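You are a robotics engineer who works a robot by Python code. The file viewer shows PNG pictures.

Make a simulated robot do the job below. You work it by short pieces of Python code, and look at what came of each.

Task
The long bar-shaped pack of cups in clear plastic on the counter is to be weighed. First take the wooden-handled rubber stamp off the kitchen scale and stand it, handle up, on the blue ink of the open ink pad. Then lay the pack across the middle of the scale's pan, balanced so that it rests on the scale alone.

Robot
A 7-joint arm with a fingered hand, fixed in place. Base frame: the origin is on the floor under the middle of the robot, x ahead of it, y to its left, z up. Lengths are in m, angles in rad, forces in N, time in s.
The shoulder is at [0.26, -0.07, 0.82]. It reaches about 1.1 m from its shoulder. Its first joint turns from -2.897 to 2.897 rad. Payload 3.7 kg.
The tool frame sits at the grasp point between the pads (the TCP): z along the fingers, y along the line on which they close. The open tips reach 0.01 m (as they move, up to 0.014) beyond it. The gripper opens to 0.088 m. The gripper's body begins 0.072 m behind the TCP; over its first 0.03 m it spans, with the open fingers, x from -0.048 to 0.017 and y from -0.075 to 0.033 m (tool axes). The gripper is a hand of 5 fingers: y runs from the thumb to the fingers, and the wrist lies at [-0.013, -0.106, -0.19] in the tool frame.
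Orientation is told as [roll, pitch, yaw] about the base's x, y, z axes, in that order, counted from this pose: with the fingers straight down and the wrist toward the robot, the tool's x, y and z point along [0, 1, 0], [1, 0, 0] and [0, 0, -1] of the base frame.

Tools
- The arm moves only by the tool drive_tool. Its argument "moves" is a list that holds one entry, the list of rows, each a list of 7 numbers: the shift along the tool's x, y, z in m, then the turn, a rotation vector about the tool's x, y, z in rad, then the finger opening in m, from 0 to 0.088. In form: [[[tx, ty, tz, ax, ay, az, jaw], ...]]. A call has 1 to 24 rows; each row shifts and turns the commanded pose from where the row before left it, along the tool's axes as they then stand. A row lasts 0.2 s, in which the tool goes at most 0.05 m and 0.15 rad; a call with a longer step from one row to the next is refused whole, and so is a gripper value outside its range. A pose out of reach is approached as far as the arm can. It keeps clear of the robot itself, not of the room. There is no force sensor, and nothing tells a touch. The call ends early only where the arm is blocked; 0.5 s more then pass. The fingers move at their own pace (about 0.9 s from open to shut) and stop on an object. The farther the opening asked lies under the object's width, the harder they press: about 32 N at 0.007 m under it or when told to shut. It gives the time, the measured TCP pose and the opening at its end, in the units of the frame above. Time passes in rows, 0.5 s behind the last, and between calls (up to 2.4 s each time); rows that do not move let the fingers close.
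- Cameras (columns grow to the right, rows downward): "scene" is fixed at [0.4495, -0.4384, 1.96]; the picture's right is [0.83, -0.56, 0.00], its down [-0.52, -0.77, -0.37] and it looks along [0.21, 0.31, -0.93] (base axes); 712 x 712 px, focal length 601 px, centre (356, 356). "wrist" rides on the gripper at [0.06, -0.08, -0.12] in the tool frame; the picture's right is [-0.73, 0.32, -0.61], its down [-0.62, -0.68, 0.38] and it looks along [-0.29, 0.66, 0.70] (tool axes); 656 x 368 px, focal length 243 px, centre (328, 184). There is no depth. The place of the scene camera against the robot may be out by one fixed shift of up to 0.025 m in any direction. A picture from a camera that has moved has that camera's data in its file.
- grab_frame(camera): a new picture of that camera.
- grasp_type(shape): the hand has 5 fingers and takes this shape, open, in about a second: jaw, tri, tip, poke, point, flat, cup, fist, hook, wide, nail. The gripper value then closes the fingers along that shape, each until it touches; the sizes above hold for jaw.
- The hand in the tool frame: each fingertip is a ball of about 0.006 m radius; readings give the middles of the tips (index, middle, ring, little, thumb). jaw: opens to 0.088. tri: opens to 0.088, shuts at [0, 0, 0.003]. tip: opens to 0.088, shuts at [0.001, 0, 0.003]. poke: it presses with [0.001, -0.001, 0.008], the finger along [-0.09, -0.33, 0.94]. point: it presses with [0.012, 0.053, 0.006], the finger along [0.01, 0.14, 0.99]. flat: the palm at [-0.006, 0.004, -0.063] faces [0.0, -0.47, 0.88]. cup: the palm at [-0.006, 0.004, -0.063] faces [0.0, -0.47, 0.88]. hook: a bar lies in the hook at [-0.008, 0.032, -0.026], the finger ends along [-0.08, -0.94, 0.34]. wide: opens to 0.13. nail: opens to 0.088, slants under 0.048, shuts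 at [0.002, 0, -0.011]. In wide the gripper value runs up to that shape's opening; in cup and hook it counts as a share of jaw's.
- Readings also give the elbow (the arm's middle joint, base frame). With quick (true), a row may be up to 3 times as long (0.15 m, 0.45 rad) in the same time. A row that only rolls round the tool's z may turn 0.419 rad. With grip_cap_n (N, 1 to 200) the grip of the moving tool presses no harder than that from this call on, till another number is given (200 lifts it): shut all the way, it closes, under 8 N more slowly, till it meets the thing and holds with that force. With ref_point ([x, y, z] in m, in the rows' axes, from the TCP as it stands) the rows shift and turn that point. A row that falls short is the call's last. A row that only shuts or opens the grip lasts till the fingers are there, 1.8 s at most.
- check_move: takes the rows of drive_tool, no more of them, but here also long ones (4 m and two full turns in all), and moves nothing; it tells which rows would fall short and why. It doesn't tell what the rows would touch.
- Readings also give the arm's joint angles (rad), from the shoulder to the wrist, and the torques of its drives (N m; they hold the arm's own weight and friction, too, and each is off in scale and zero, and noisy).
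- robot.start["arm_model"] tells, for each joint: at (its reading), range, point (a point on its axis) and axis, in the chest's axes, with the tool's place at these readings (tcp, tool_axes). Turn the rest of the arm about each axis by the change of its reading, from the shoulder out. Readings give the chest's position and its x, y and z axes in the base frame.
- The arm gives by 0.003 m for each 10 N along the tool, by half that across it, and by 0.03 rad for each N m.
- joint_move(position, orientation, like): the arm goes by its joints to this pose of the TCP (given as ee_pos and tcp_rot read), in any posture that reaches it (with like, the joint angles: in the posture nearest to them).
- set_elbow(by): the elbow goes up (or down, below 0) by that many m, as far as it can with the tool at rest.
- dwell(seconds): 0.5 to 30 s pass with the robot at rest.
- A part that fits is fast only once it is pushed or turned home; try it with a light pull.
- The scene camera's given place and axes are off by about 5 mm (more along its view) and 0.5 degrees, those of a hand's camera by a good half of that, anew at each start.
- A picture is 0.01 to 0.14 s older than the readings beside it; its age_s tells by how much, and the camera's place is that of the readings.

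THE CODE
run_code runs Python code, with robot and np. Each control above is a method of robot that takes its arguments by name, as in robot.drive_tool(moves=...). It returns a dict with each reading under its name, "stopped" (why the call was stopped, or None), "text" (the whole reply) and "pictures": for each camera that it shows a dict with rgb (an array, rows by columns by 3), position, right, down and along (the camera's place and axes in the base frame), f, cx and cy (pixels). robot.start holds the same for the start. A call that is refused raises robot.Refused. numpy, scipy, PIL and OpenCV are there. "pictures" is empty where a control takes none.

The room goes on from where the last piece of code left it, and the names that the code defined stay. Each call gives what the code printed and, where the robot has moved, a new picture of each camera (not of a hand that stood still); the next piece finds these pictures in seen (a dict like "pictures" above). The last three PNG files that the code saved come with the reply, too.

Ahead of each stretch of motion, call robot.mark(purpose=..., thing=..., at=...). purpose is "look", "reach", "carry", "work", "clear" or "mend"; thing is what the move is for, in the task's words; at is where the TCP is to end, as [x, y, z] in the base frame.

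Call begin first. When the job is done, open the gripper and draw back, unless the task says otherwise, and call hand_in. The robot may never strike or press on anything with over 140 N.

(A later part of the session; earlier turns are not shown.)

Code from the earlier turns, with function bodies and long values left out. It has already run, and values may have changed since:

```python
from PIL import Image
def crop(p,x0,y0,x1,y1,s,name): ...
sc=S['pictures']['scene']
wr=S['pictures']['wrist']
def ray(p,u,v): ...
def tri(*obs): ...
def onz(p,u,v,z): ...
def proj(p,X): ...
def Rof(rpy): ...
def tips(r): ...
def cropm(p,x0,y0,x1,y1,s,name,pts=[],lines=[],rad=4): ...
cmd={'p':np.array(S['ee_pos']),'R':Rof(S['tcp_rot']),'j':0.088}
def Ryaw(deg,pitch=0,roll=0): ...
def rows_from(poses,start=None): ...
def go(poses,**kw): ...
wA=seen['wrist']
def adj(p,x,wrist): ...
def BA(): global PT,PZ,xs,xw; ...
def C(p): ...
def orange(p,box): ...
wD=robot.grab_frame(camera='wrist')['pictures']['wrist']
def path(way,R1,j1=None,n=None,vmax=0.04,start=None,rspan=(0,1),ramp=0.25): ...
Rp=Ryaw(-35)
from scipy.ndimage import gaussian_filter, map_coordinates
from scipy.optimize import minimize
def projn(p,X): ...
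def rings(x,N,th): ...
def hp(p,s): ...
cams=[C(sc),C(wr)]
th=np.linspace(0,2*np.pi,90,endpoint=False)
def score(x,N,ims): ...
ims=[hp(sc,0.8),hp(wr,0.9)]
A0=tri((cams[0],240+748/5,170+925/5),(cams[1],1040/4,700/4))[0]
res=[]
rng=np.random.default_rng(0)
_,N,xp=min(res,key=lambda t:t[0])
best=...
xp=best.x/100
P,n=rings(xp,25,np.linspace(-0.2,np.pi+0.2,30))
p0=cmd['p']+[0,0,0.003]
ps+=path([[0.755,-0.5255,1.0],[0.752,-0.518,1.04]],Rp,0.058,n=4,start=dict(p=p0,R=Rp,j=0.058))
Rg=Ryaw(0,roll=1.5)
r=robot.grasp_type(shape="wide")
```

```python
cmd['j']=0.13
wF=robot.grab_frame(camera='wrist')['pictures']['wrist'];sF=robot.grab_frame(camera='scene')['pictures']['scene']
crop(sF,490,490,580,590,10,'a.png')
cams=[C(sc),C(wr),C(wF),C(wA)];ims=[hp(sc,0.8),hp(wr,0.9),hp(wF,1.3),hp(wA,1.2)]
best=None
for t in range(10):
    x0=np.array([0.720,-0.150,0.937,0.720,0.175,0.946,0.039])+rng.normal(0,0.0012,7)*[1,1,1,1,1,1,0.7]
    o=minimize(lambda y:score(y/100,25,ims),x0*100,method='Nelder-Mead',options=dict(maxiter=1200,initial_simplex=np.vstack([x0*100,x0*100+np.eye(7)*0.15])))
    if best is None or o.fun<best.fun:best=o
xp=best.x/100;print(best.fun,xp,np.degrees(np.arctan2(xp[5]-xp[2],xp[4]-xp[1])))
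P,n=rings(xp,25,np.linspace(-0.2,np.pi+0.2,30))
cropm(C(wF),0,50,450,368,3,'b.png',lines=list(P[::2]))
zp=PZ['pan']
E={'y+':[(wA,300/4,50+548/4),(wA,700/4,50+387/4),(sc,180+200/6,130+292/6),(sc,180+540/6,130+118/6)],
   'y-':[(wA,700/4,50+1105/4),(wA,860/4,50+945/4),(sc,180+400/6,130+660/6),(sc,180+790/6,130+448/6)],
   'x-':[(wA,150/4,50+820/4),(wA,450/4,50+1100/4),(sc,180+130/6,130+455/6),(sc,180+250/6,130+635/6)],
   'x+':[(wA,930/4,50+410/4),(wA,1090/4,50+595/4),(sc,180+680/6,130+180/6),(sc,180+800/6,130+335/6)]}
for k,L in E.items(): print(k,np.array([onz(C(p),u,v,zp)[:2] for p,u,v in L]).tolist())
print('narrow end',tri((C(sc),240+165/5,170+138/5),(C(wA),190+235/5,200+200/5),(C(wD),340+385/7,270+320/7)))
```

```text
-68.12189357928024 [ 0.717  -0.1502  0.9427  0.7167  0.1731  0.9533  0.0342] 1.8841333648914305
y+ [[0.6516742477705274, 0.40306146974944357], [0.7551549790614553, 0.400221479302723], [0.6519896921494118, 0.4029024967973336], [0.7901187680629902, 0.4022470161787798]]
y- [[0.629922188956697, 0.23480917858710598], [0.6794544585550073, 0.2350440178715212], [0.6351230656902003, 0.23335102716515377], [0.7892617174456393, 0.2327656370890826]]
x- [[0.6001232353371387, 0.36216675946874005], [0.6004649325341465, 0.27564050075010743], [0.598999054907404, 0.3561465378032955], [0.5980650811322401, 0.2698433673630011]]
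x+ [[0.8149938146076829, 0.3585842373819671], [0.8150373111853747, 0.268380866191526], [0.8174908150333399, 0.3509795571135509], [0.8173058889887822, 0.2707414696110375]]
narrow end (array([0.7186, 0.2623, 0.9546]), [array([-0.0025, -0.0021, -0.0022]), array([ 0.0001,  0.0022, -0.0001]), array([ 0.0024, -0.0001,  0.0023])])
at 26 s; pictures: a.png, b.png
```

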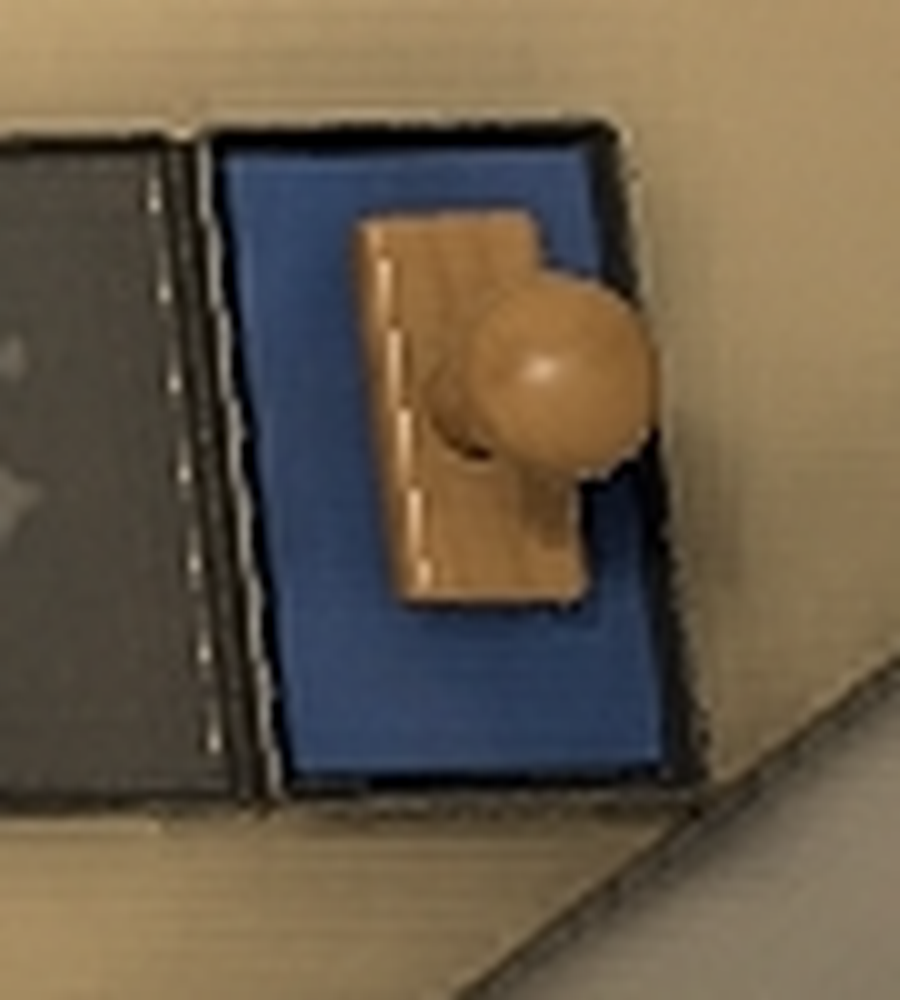

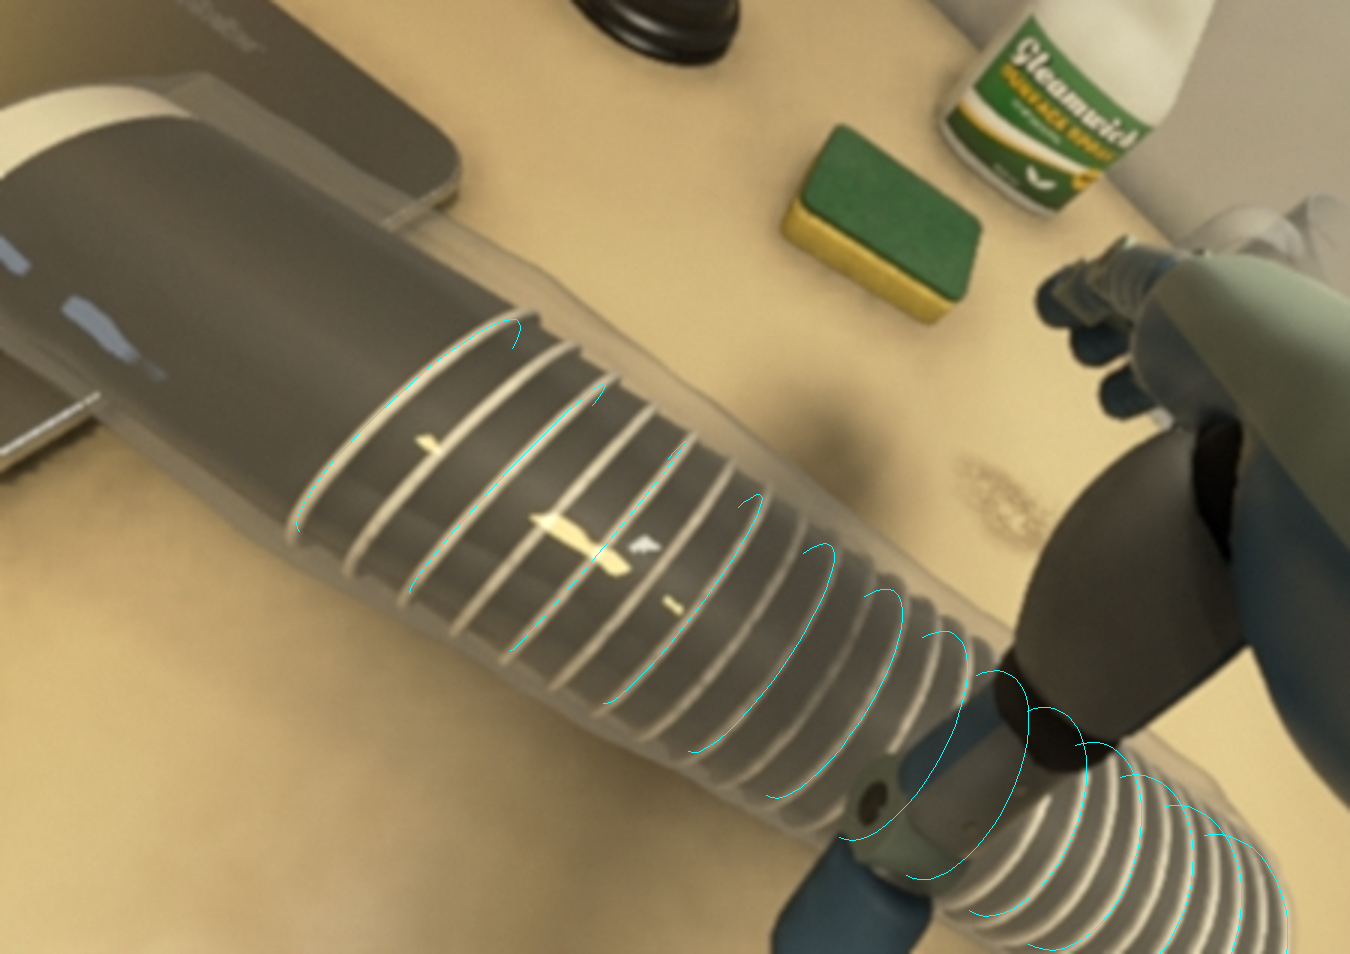

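```python
robot.mark(purpose="reach",thing="long bar-shaped pack of cups",at=[0.719,0.06,0.937])
Rg=Ryaw(0.2,roll=1.95)
ps=path([[0.7185,0.058,0.9355]],Rg,0.13,n=7)
ps+=[(ps[-1][0],Rg,0.13),(ps[-1][0],Rg,0.05)]
r=go(ps,grip_cap_n=18);rG=r
```

```text
time: 29.0
ee_pos: [0.7184, 0.0599, 0.939]
tcp_rot: [0.034, 0.004, 0.005]
finger_gap: 0.1036
shape: wide
fingertips: [[0.0047, 0.0562, -0.0027], [-0.0088, 0.0392, 0.0029], [-0.0226, 0.0378, -0.0006], [-0.0362, 0.0449, -0.0149], [0.001, -0.0665, -0.0079]]
joint angles: [-0.019, -0.126, 0.26, 2.182, -0.246, 0.463, 0.478]
joint torques: [-0.17, -7.42, 0.48, -8.43, -0.03, 0.01, 0.12]
elbow: [0.24, -0.0611, 1.2862]
joints allow a turn about the tool's z of: [2.618, 0.0]
chest position: [0.2607, -0.0005, 0.819]
chest axes: [[1.0, 0.0, -0.0008], [0.0, 1.0, 0.0002], [0.0008, -0.0002, 1.0]]
cmd [0.7185 0.058  0.9355] err [-0.0001  0.0019  0.0035] [-0.0001  0.004   0.0015]
at 29 s; pictures: scene, wrist
```

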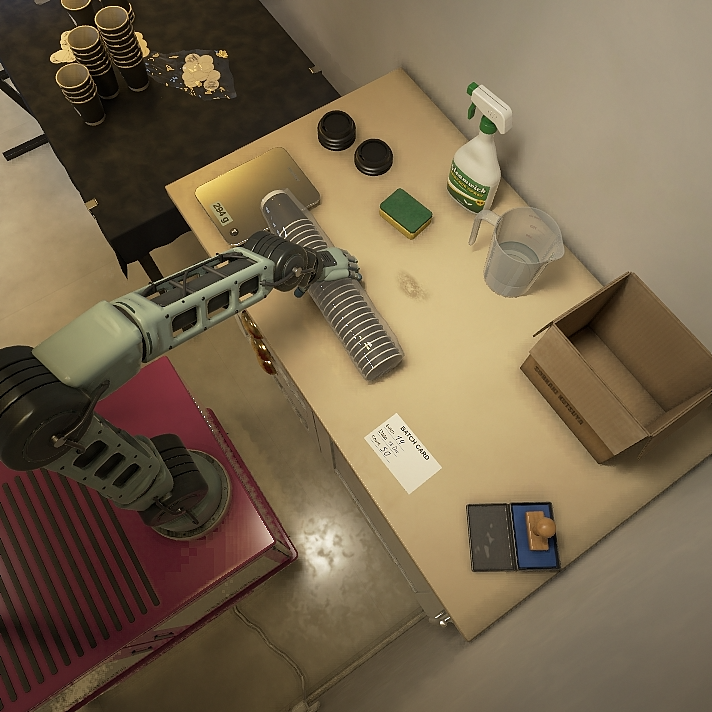

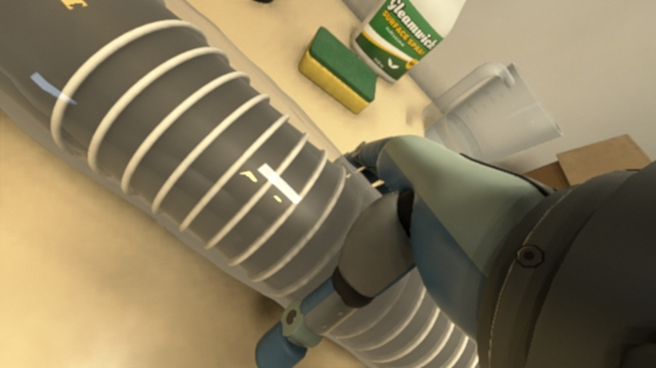

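```python
wG=robot.grab_frame(camera='wrist')['pictures']['wrist'];sG=robot.grab_frame(camera='scene')['pictures']['scene']
cropm(C(wG),200,110,500,368,4,'a.png',tips(rG))
cropm(C(sG),270,220,390,340,9,'b.png',tips(rG))
cams=[C(sG),C(wG)];ims=[hp(sG,0.8),hp(wG,2.0)]
best=None
for t in range(10):
    x0=np.array([0.706,-0.150,0.94,0.716,0.174,0.949,0.038])+rng.normal(0,0.0015,7)*[1,1,1,1,1,1,0.]
    f=lambda y:score(np.r_[y/100,0.038],25,ims)
    y0=x0[:6]*100
    o=minimize(f,y0,method='Nelder-Mead',options=dict(maxiter=1000,initial_simplex=np.vstack([y0,y0+np.eye(6)*0.15])))
    if best is None or o.fun<best.fun:best=o
xg=np.r_[best.x/100,0.038];print(best.fun,xg)
P,n=rings(xg,25,np.linspace(-0.4,np.pi+0.4,30))
cropm(C(wG),0,0,656,368,2,'c.png',lines=list(P[::2]))
Rm=Rof(rG['tcp_rot']);print((xg[:3]-rG['ee_pos'])@Rm,(xg[3:6]-rG['ee_pos'])@Rm)
```

```text
-26.313391700700286 [ 0.704  -0.1501  0.939   0.7164  0.173   0.9485  0.038 ]
[-0.2098 -0.0155 -0.0071] [ 0.1134 -0.0014 -0.0056]
at 29 s; pictures: a.png, b.png, c.png
```

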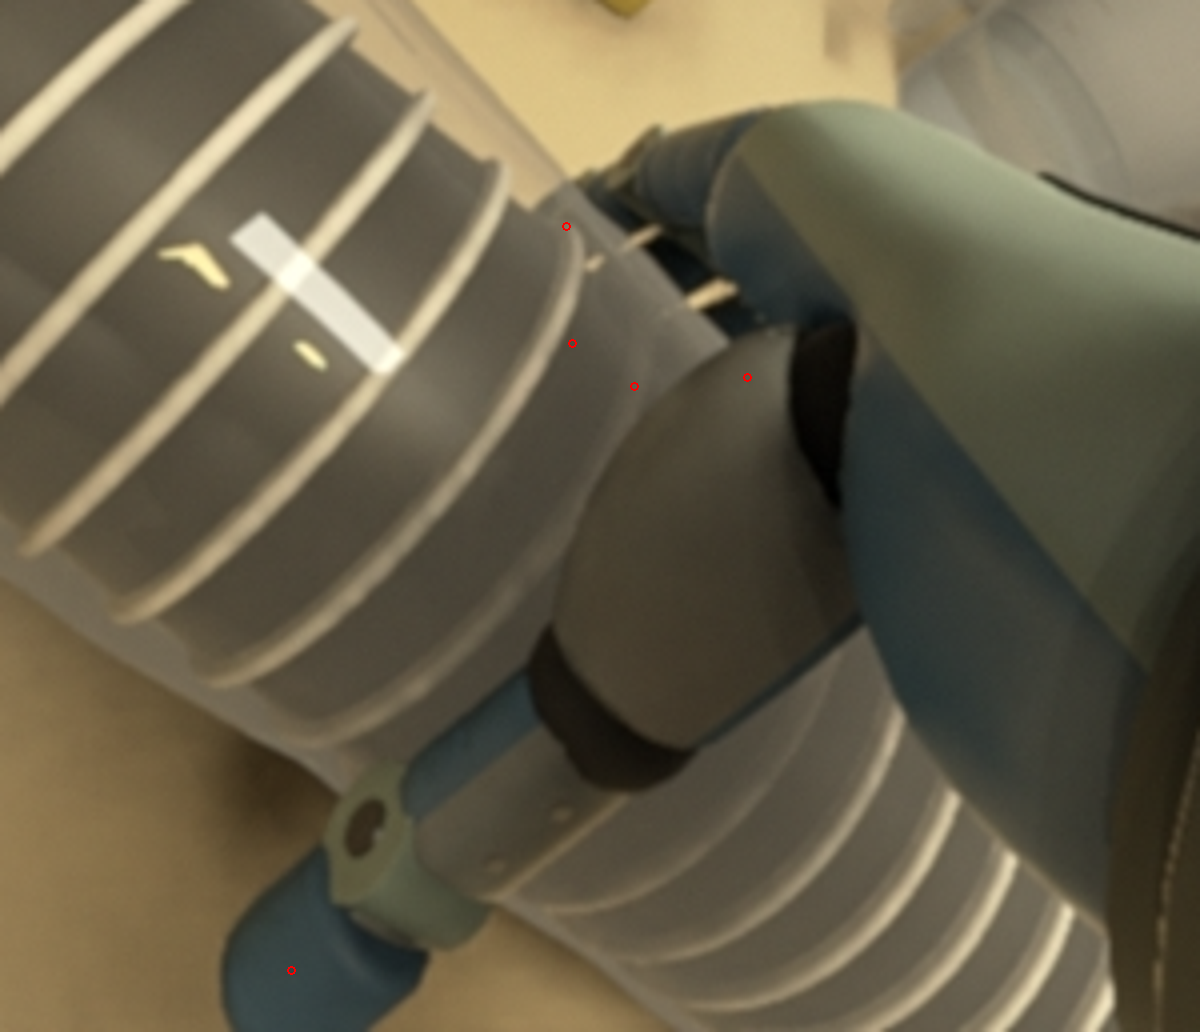

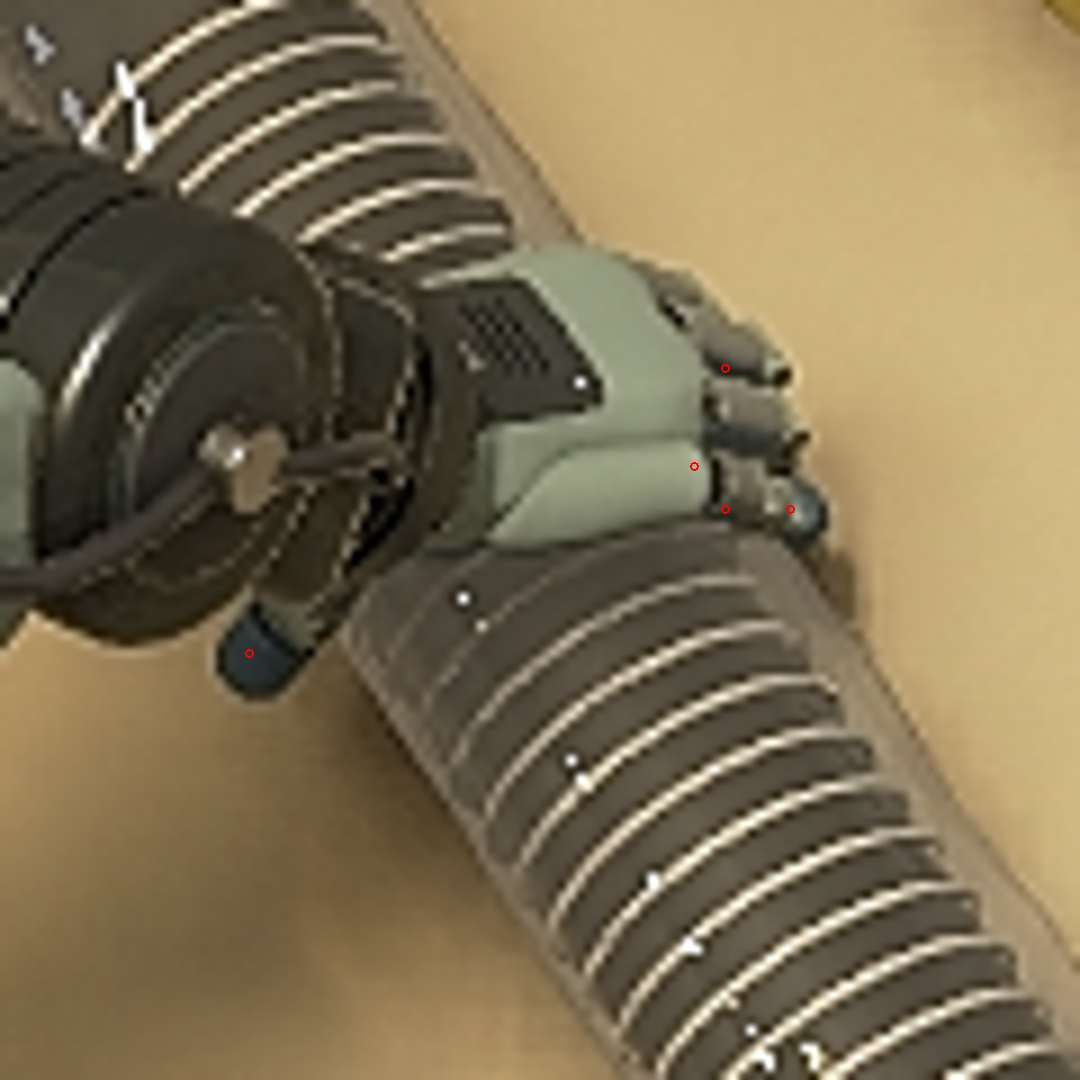

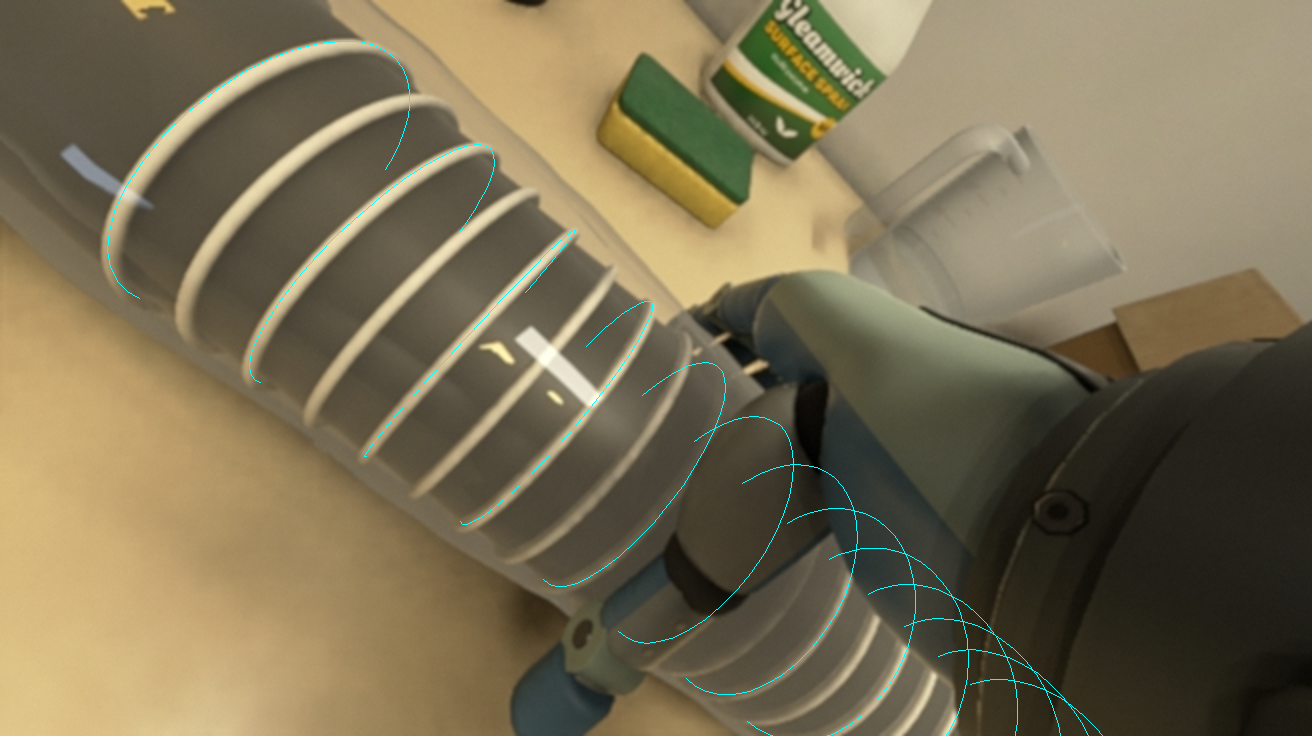

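```python
def tool_plane(p,r,u,v,x=0.0):
    o,d=ray(C(p),u,v);Rm=Rof(r['tcp_rot']);o=(o-r['ee_pos'])@Rm;d=d@Rm
    return o+d*(x-o[0])/d[0]
cc=np.array([-0.0063,-0.0061])
for nm,(u,v) in dict(tip=(310,960),IP=(405,850),prox=(500,780),MCP=(615,700),thenar=(700,545),base=(830,440),prox_edge=(470,715),then_edge=(585,500),then_edge2=(670,385)).items():
    for x in (0.0,0.005):
        q=tool_plane(wG,rG,200+u/4,110+v/4,x);d=q[1:]-cc
        print(nm,q,'dist',round(np.linalg.norm(d),4),'ang above',round(np.degrees(np.arctan2(-d[1],-d[0])),1))
```

```text
tip [ 0.     -0.0651 -0.009 ] dist 0.0588 ang above 2.9
tip [ 0.005  -0.0662 -0.0186] dist 0.0612 ang above 11.8
IP [ 0.     -0.054  -0.0197] dist 0.0496 ang above 15.9
IP [ 0.005  -0.0561 -0.0283] dist 0.0546 ang above 24.0
prox [ 0.     -0.0473 -0.0326] dist 0.0488 ang above 32.9
prox [ 0.005  -0.05   -0.0401] dist 0.0554 ang above 37.9
MCP [ 0.     -0.0403 -0.047 ] dist 0.0532 ang above 50.2
MCP [ 0.005  -0.0436 -0.0533] dist 0.0601 ang above 51.6
thenar [ 0.     -0.0247 -0.0538] dist 0.0511 ang above 68.8
thenar [ 0.005  -0.0294 -0.0595] dist 0.0581 ang above 66.6
base [ 0.     -0.0165 -0.0684] dist 0.0631 ang above 80.7
base [ 0.005  -0.0218 -0.0728] dist 0.0685 ang above 76.9
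prox_edge [ 0.     -0.0396 -0.0228] dist 0.0373 ang above 26.6
prox_edge [ 0.005  -0.043  -0.0312] dist 0.0444 ang above 34.4
then_edge [ 0.     -0.0126 -0.0313] dist 0.026 ang above 75.9
then_edge [ 0.005  -0.0183 -0.039 ] dist 0.035 ang above 69.9
then_edge2 [ 0.      0.0022 -0.0416] dist 0.0365 ang above 103.5
then_edge2 [ 0.005  -0.0047 -0.0484] dist 0.0423 ang above 92.1
at 29 s; pictures: none, as the robot has not moved
```

```python
robot.mark(purpose="carry",thing="long bar-shaped pack of cups",at=[0.712,0.321,0.955])
ps=[(cmd['p']+[0,0,d],Rg,0.05) for d in (0.002,0.005,0.009,0.013)]
r=go(ps);rH=r
```

```text
time: 31.0
ee_pos: [0.7187, 0.0584, 0.9509]
tcp_rot: [0.035, 0.005, 0.007]
finger_gap: 0.0851
shape: wide
fingertips: [[0.0046, 0.0348, 0.0041], [-0.0092, 0.0337, 0.0032], [-0.0229, 0.0337, -0.0002], [-0.0355, 0.0363, -0.0095], [-0.0002, -0.056, -0.0018]]
joint angles: [-0.024, -0.134, 0.25, 2.162, -0.223, 0.492, 0.452]
joint torques: [0.17, -9.2, 0.38, -10.25, 0.0, -0.75, 0.02]
elbow: [0.2399, -0.0625, 1.2874]
joints allow a turn about the tool's z of: [2.618, -3.316]
chest position: [0.2607, -0.0004, 0.819]
chest axes: [[1.0, 0.0, -0.0009], [0.0, 1.0, 0.0002], [0.0009, -0.0002, 1.0]]
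cmd [0.7185 0.058  0.9485] err [0.0002 0.0004 0.0024] [0.0009 0.005  0.0035]
at 31 s; pictures: scene, wrist
```

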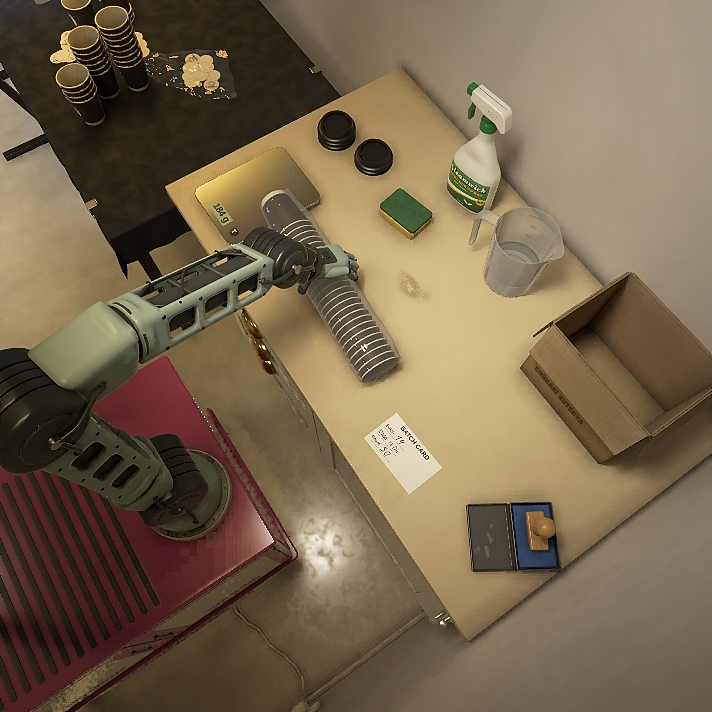

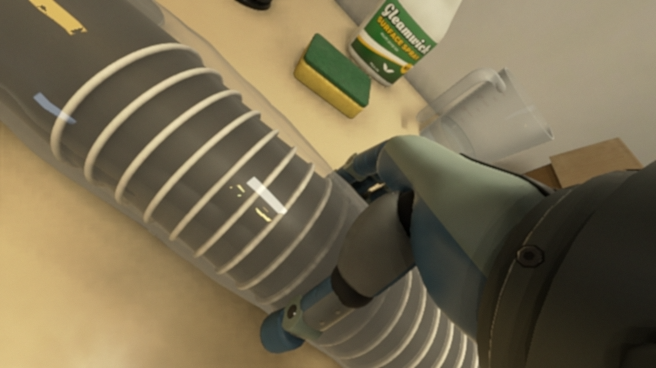

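```python
wH=robot.grab_frame(camera='wrist')['pictures']['wrist'];sH=robot.grab_frame(camera='scene')['pictures']['scene']
def fitpack(s,w,r,x0,nt=8,rad=0.038):
    global cams,ims
    cams=[C(s),C(w)];ims=[hp(s,0.8),hp(w,2.0)];best=None
    for t in range(nt):
        y0=(np.array(x0)+rng.normal(0,0.0015,6))*100
        o=minimize(lambda y:score(np.r_[y/100,rad],25,ims),y0,method='Nelder-Mead',options=dict(maxiter=900,initial_simplex=np.vstack([y0,y0+np.eye(6)*0.15])))
        if best is None or o.fun<best.fun:best=o
    x=np.r_[best.x/100,rad];Rm=Rof(r['tcp_rot']);a=(x[:3]-r['ee_pos'])@Rm;b=(x[3:6]-r['ee_pos'])@Rm
    c=a+(b-a)*(0-a[0])/(b[0]-a[0])
    print(best.fun,x,'tool',a,b,'centre',c,'tilt',np.degrees(np.arctan2(x[5]-x[2],x[4]-x[1])),'yaw',np.degrees(np.arctan2(-(x[3]-x[0]),x[4]-x[1])))
    return x,c
xh,ch=fitpack(sH,wH,rH,[0.697,-0.15,0.939,0.713,0.173,0.9485])
cropm(C(wH),200,110,500,368,4,'a.png',tips(rH))
P,n=rings(xh,25,np.linspace(-0.4,np.pi+0.4,30))
cropm(C(wH),0,0,656,368,2,'b.png',lines=list(P[::2]))
cropm(C(sH),195,170,425,400,5,'c.png',tips(rH),lines=list(P[::4]))
```

```text
-26.901224105689337 [ 0.6956 -0.149   0.9372  0.7144  0.1728  0.9492  0.038 ] tool [-0.2076 -0.0245  0.0065] [ 0.1143 -0.0035  0.0057] centre [ 0.     -0.0109  0.006 ] tilt 2.1292712556712803 yaw -3.346708584277361
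at 31 s; pictures: a.png, b.png, c.png
```

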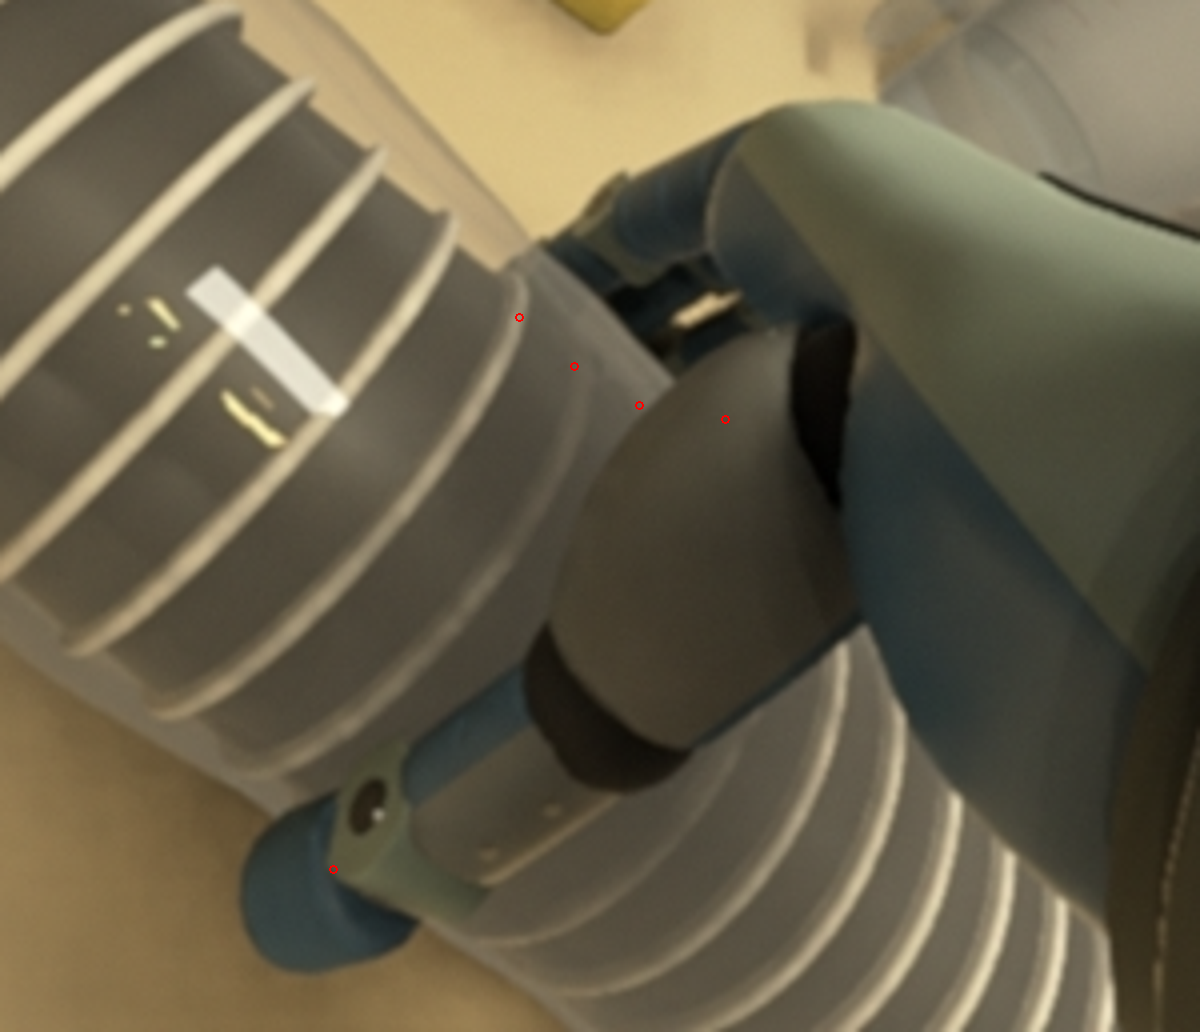

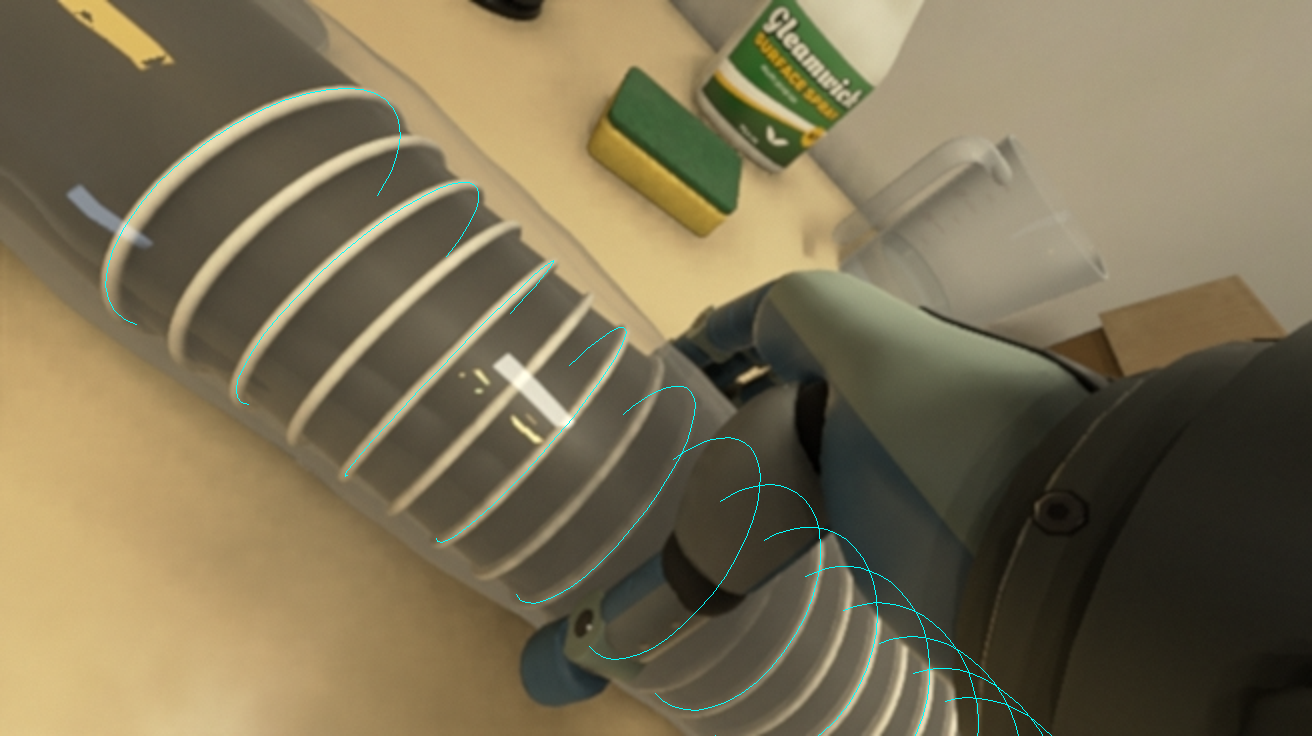

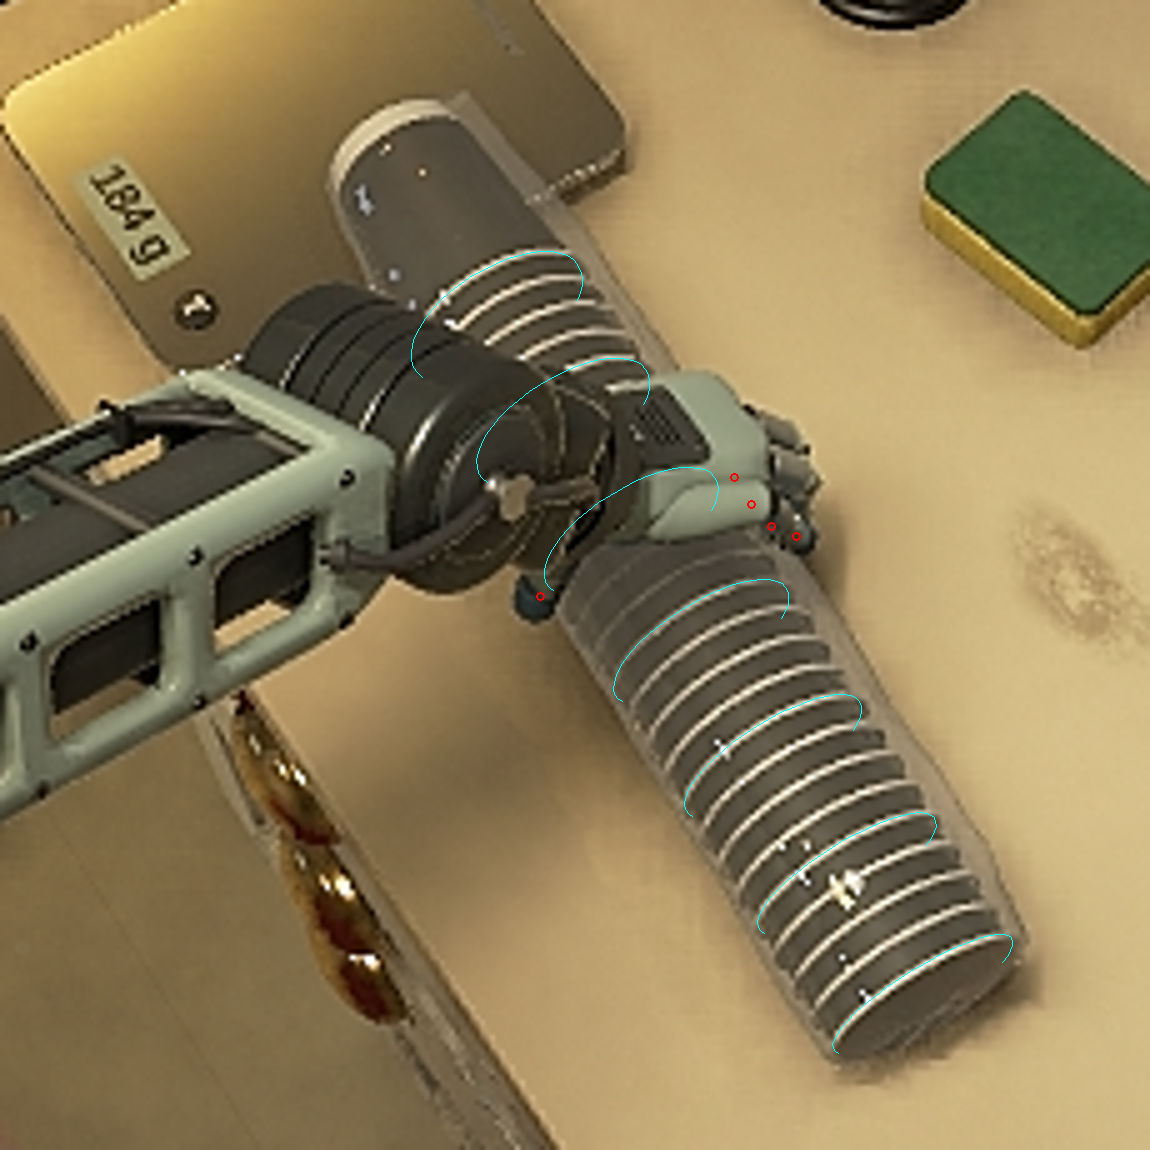

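```python
robot.mark(purpose="mend",thing="long bar-shaped pack of cups",at=[0.7125,0.059,0.9445])
Rg2=Ryaw(-3.0,roll=2.0)
p0=cmd['p'].copy();p1=np.array([0.7125,0.058,0.942])
ps=[(p0,Rg,0.102)]+path([p1],Rg2,0.102,n=3,start=dict(p=p0,R=Rg,j=0.102))
ps+=[(p1,Rg2,0.102),(p1,Rg2,0.04),(p1,Rg2,0.04)]
r=go(ps,grip_cap_n=25);rI=r
```

```text
time: 34.1
ee_pos: [0.7118, 0.0589, 0.9449]
tcp_rot: [0.033, 0.0, -0.051]
finger_gap: 0.0724
shape: wide
fingertips: [[0.0042, 0.0464, 0.0023], [-0.0101, 0.0408, 0.0026], [-0.0227, 0.0419, -0.0004], [-0.0362, 0.0439, -0.0146], [0.0011, -0.0477, 0.0014]]
joint angles: [0.007, -0.145, 0.297, 2.187, -0.307, 0.492, 0.588]
joint torques: [-0.2, -7.55, 0.01, -9.48, -0.03, -0.45, 0.12]
elbow: [0.2309, -0.0581, 1.2867]
joints allow a turn about the tool's z of: [2.443, -0.175]
chest position: [0.2606, -0.0005, 0.8191]
chest axes: [[1.0, 0.0, -0.0008], [0.0, 1.0, 0.0002], [0.0008, -0.0002, 1.0]]
cmd [0.7125 0.058  0.942 ] err [-0.0007  0.0009  0.0029] [-0.0019  0.0001  0.0014]
at 34 s; pictures: scene, wrist
```

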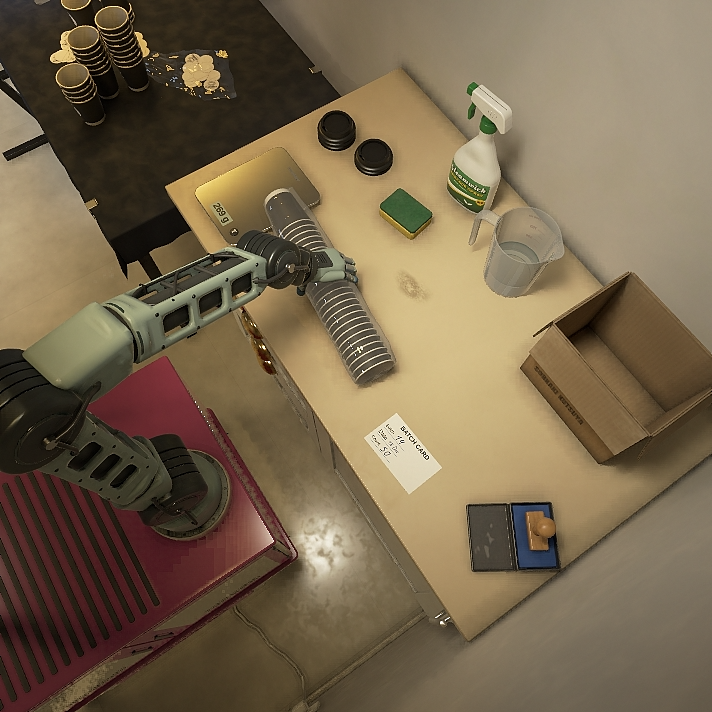

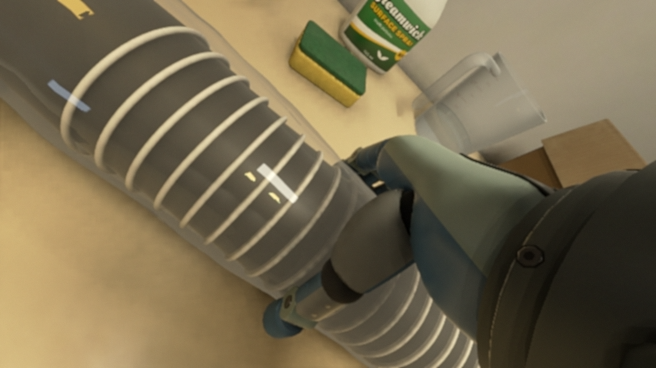

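```python
wI=robot.grab_frame(camera='wrist')['pictures']['wrist'];sI=robot.grab_frame(camera='scene')['pictures']['scene']
xi,ci=fitpack(sI,wI,rI,[0.688,-0.148,0.938,0.720,0.173,0.949])
cropm(C(wI),200,110,500,368,4,'a.png',tips(rI))
P,n=rings(xi,25,np.linspace(-0.4,np.pi+0.4,30))
cropm(C(sI),195,170,425,400,5,'c.png',tips(rI),lines=list(P[::4]))
```

```text
-25.84895531050949 [ 0.6853 -0.1485  0.9401  0.7196  0.1711  0.9482  0.038 ] tool [-0.2085 -0.0159 -0.002 ] [0.1125 0.0021 0.0004] centre [-0.     -0.0042 -0.0004] tilt 1.4536406417885253 yaw -6.129265102446263
at 34 s; pictures: a.png, c.png
```

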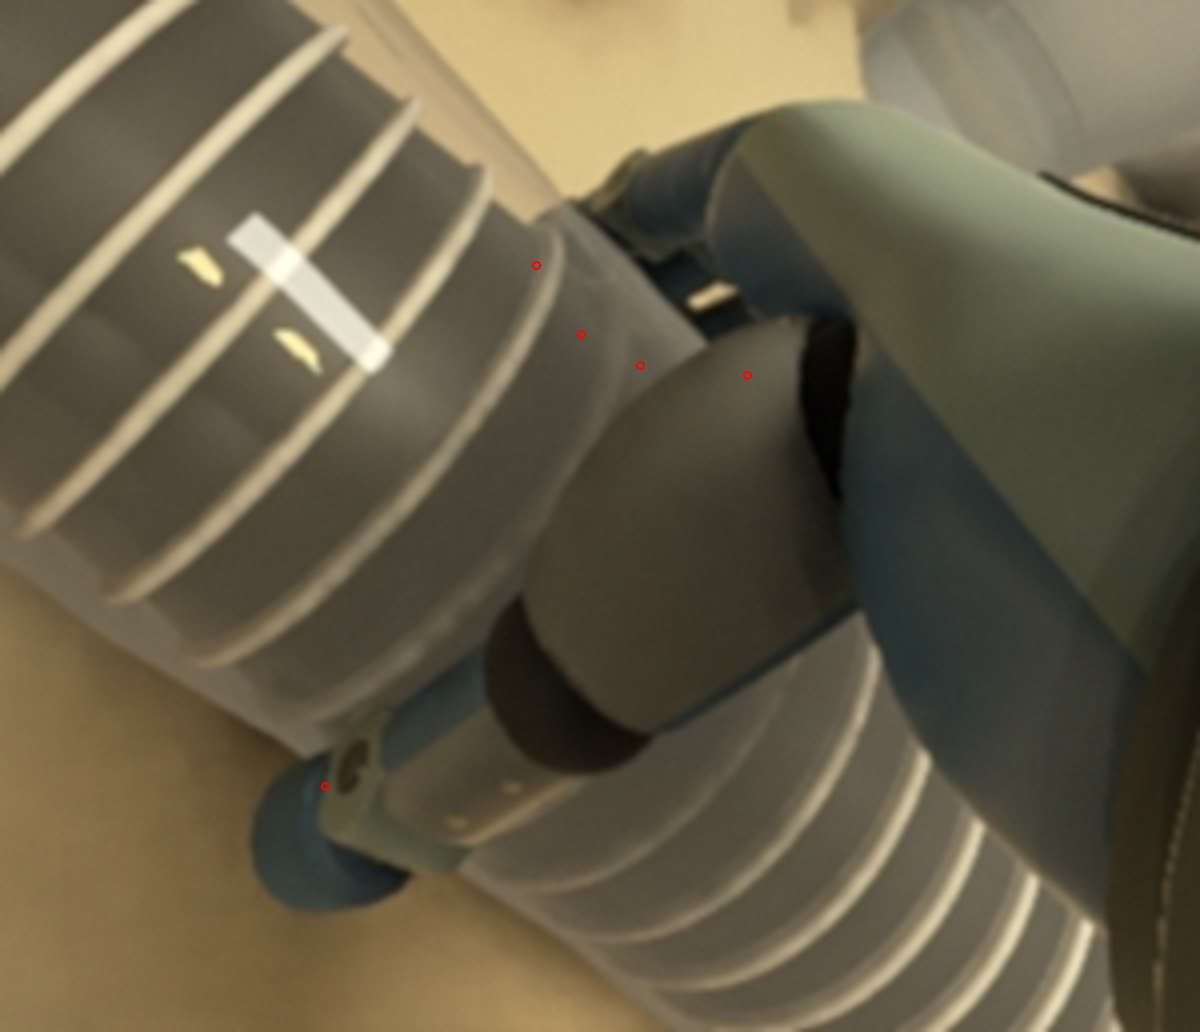

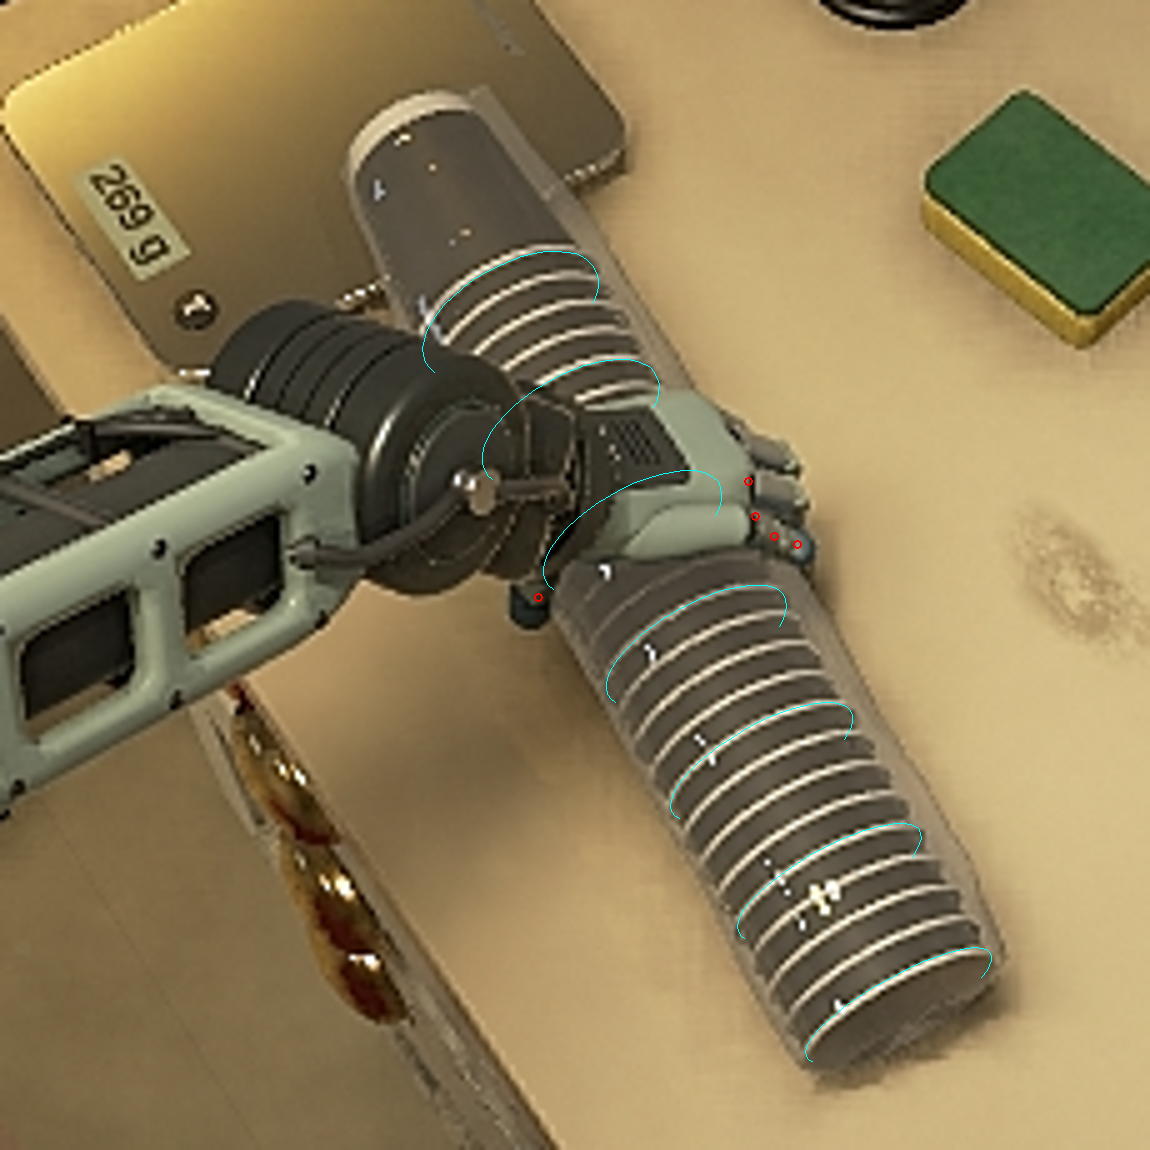

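```python
robot.mark(purpose="carry",thing="long bar-shaped pack of cups",at=[0.712,0.321,0.958])
ps=[(cmd['p']+[0,0,d],Rg2,0.04) for d in (0.002,0.006,0.012,0.019,0.025)]
r=go(ps);rJ=r
```

```text
time: 35.6
ee_pos: [0.713, 0.0577, 0.9688]
tcp_rot: [0.032, -0.001, -0.05]
finger_gap: 0.0816
shape: wide
fingertips: [[0.0047, 0.0442, 0.0024], [-0.0092, 0.0387, 0.0042], [-0.0232, 0.0385, 0.0004], [-0.0365, 0.0411, -0.0135], [0.0002, -0.0483, 0.0013]]
joint angles: [-0.007, -0.164, 0.279, 2.142, -0.265, 0.55, 0.543]
joint torques: [-0.4, -9.43, -0.1, -11.29, -0.2, -0.81, -0.01]
elbow: [0.2236, -0.0584, 1.2874]
joints allow a turn about the tool's z of: [2.443, -3.316]
chest position: [0.2607, -0.0004, 0.819]
chest axes: [[1.0, 0.0, -0.0009], [0.0, 1.0, 0.0002], [0.0009, -0.0002, 1.0]]
cmd [0.7125 0.058  0.967 ] err [ 0.0005 -0.0003  0.0018] [-0.003  -0.0008  0.0024]
at 36 s; pictures: scene, wrist
```

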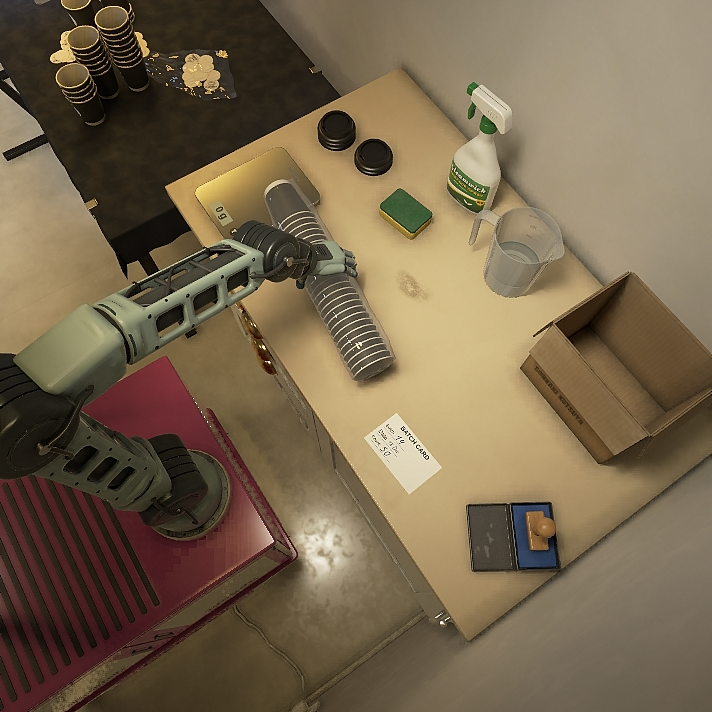

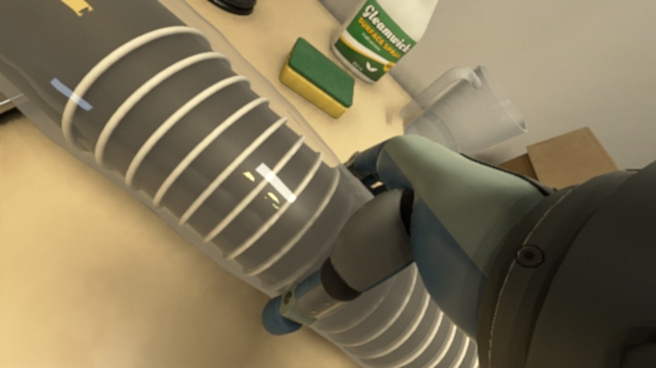

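```python
wJ=robot.grab_frame(camera='wrist')['pictures']['wrist'];sJ=robot.grab_frame(camera='scene')['pictures']['scene']
xj,cj=fitpack(sJ,wJ,rJ,[0.685,-0.149,0.961,0.722,0.171,0.973],nt=12)
P,n=rings(xj,25,np.linspace(-0.4,np.pi+0.4,30))
cropm(C(sJ),195,170,425,400,5,'c.png',tips(rJ),lines=list(P[::4]))
cropm(C(wJ),0,0,656,368,2,'b.png',lines=list(P[::2]))
Image.fromarray(np.clip(np.abs(wJ['rgb'].astype(int)-wI['rgb'])*3,0,255).astype(np.uint8)).resize((1312,736)).save('a.png')
```

```text
-27.30396386391059 [ 0.682  -0.1474  0.9588  0.7209  0.1717  0.9752  0.038 ] tool [-0.2066 -0.0207  0.0033] [ 0.1144  0.0022 -0.0028] centre [ 0.     -0.006  -0.0006] tilt 2.9376499495218757 yaw -6.94332849285442
at 36 s; pictures: c.png, b.png, a.png
```

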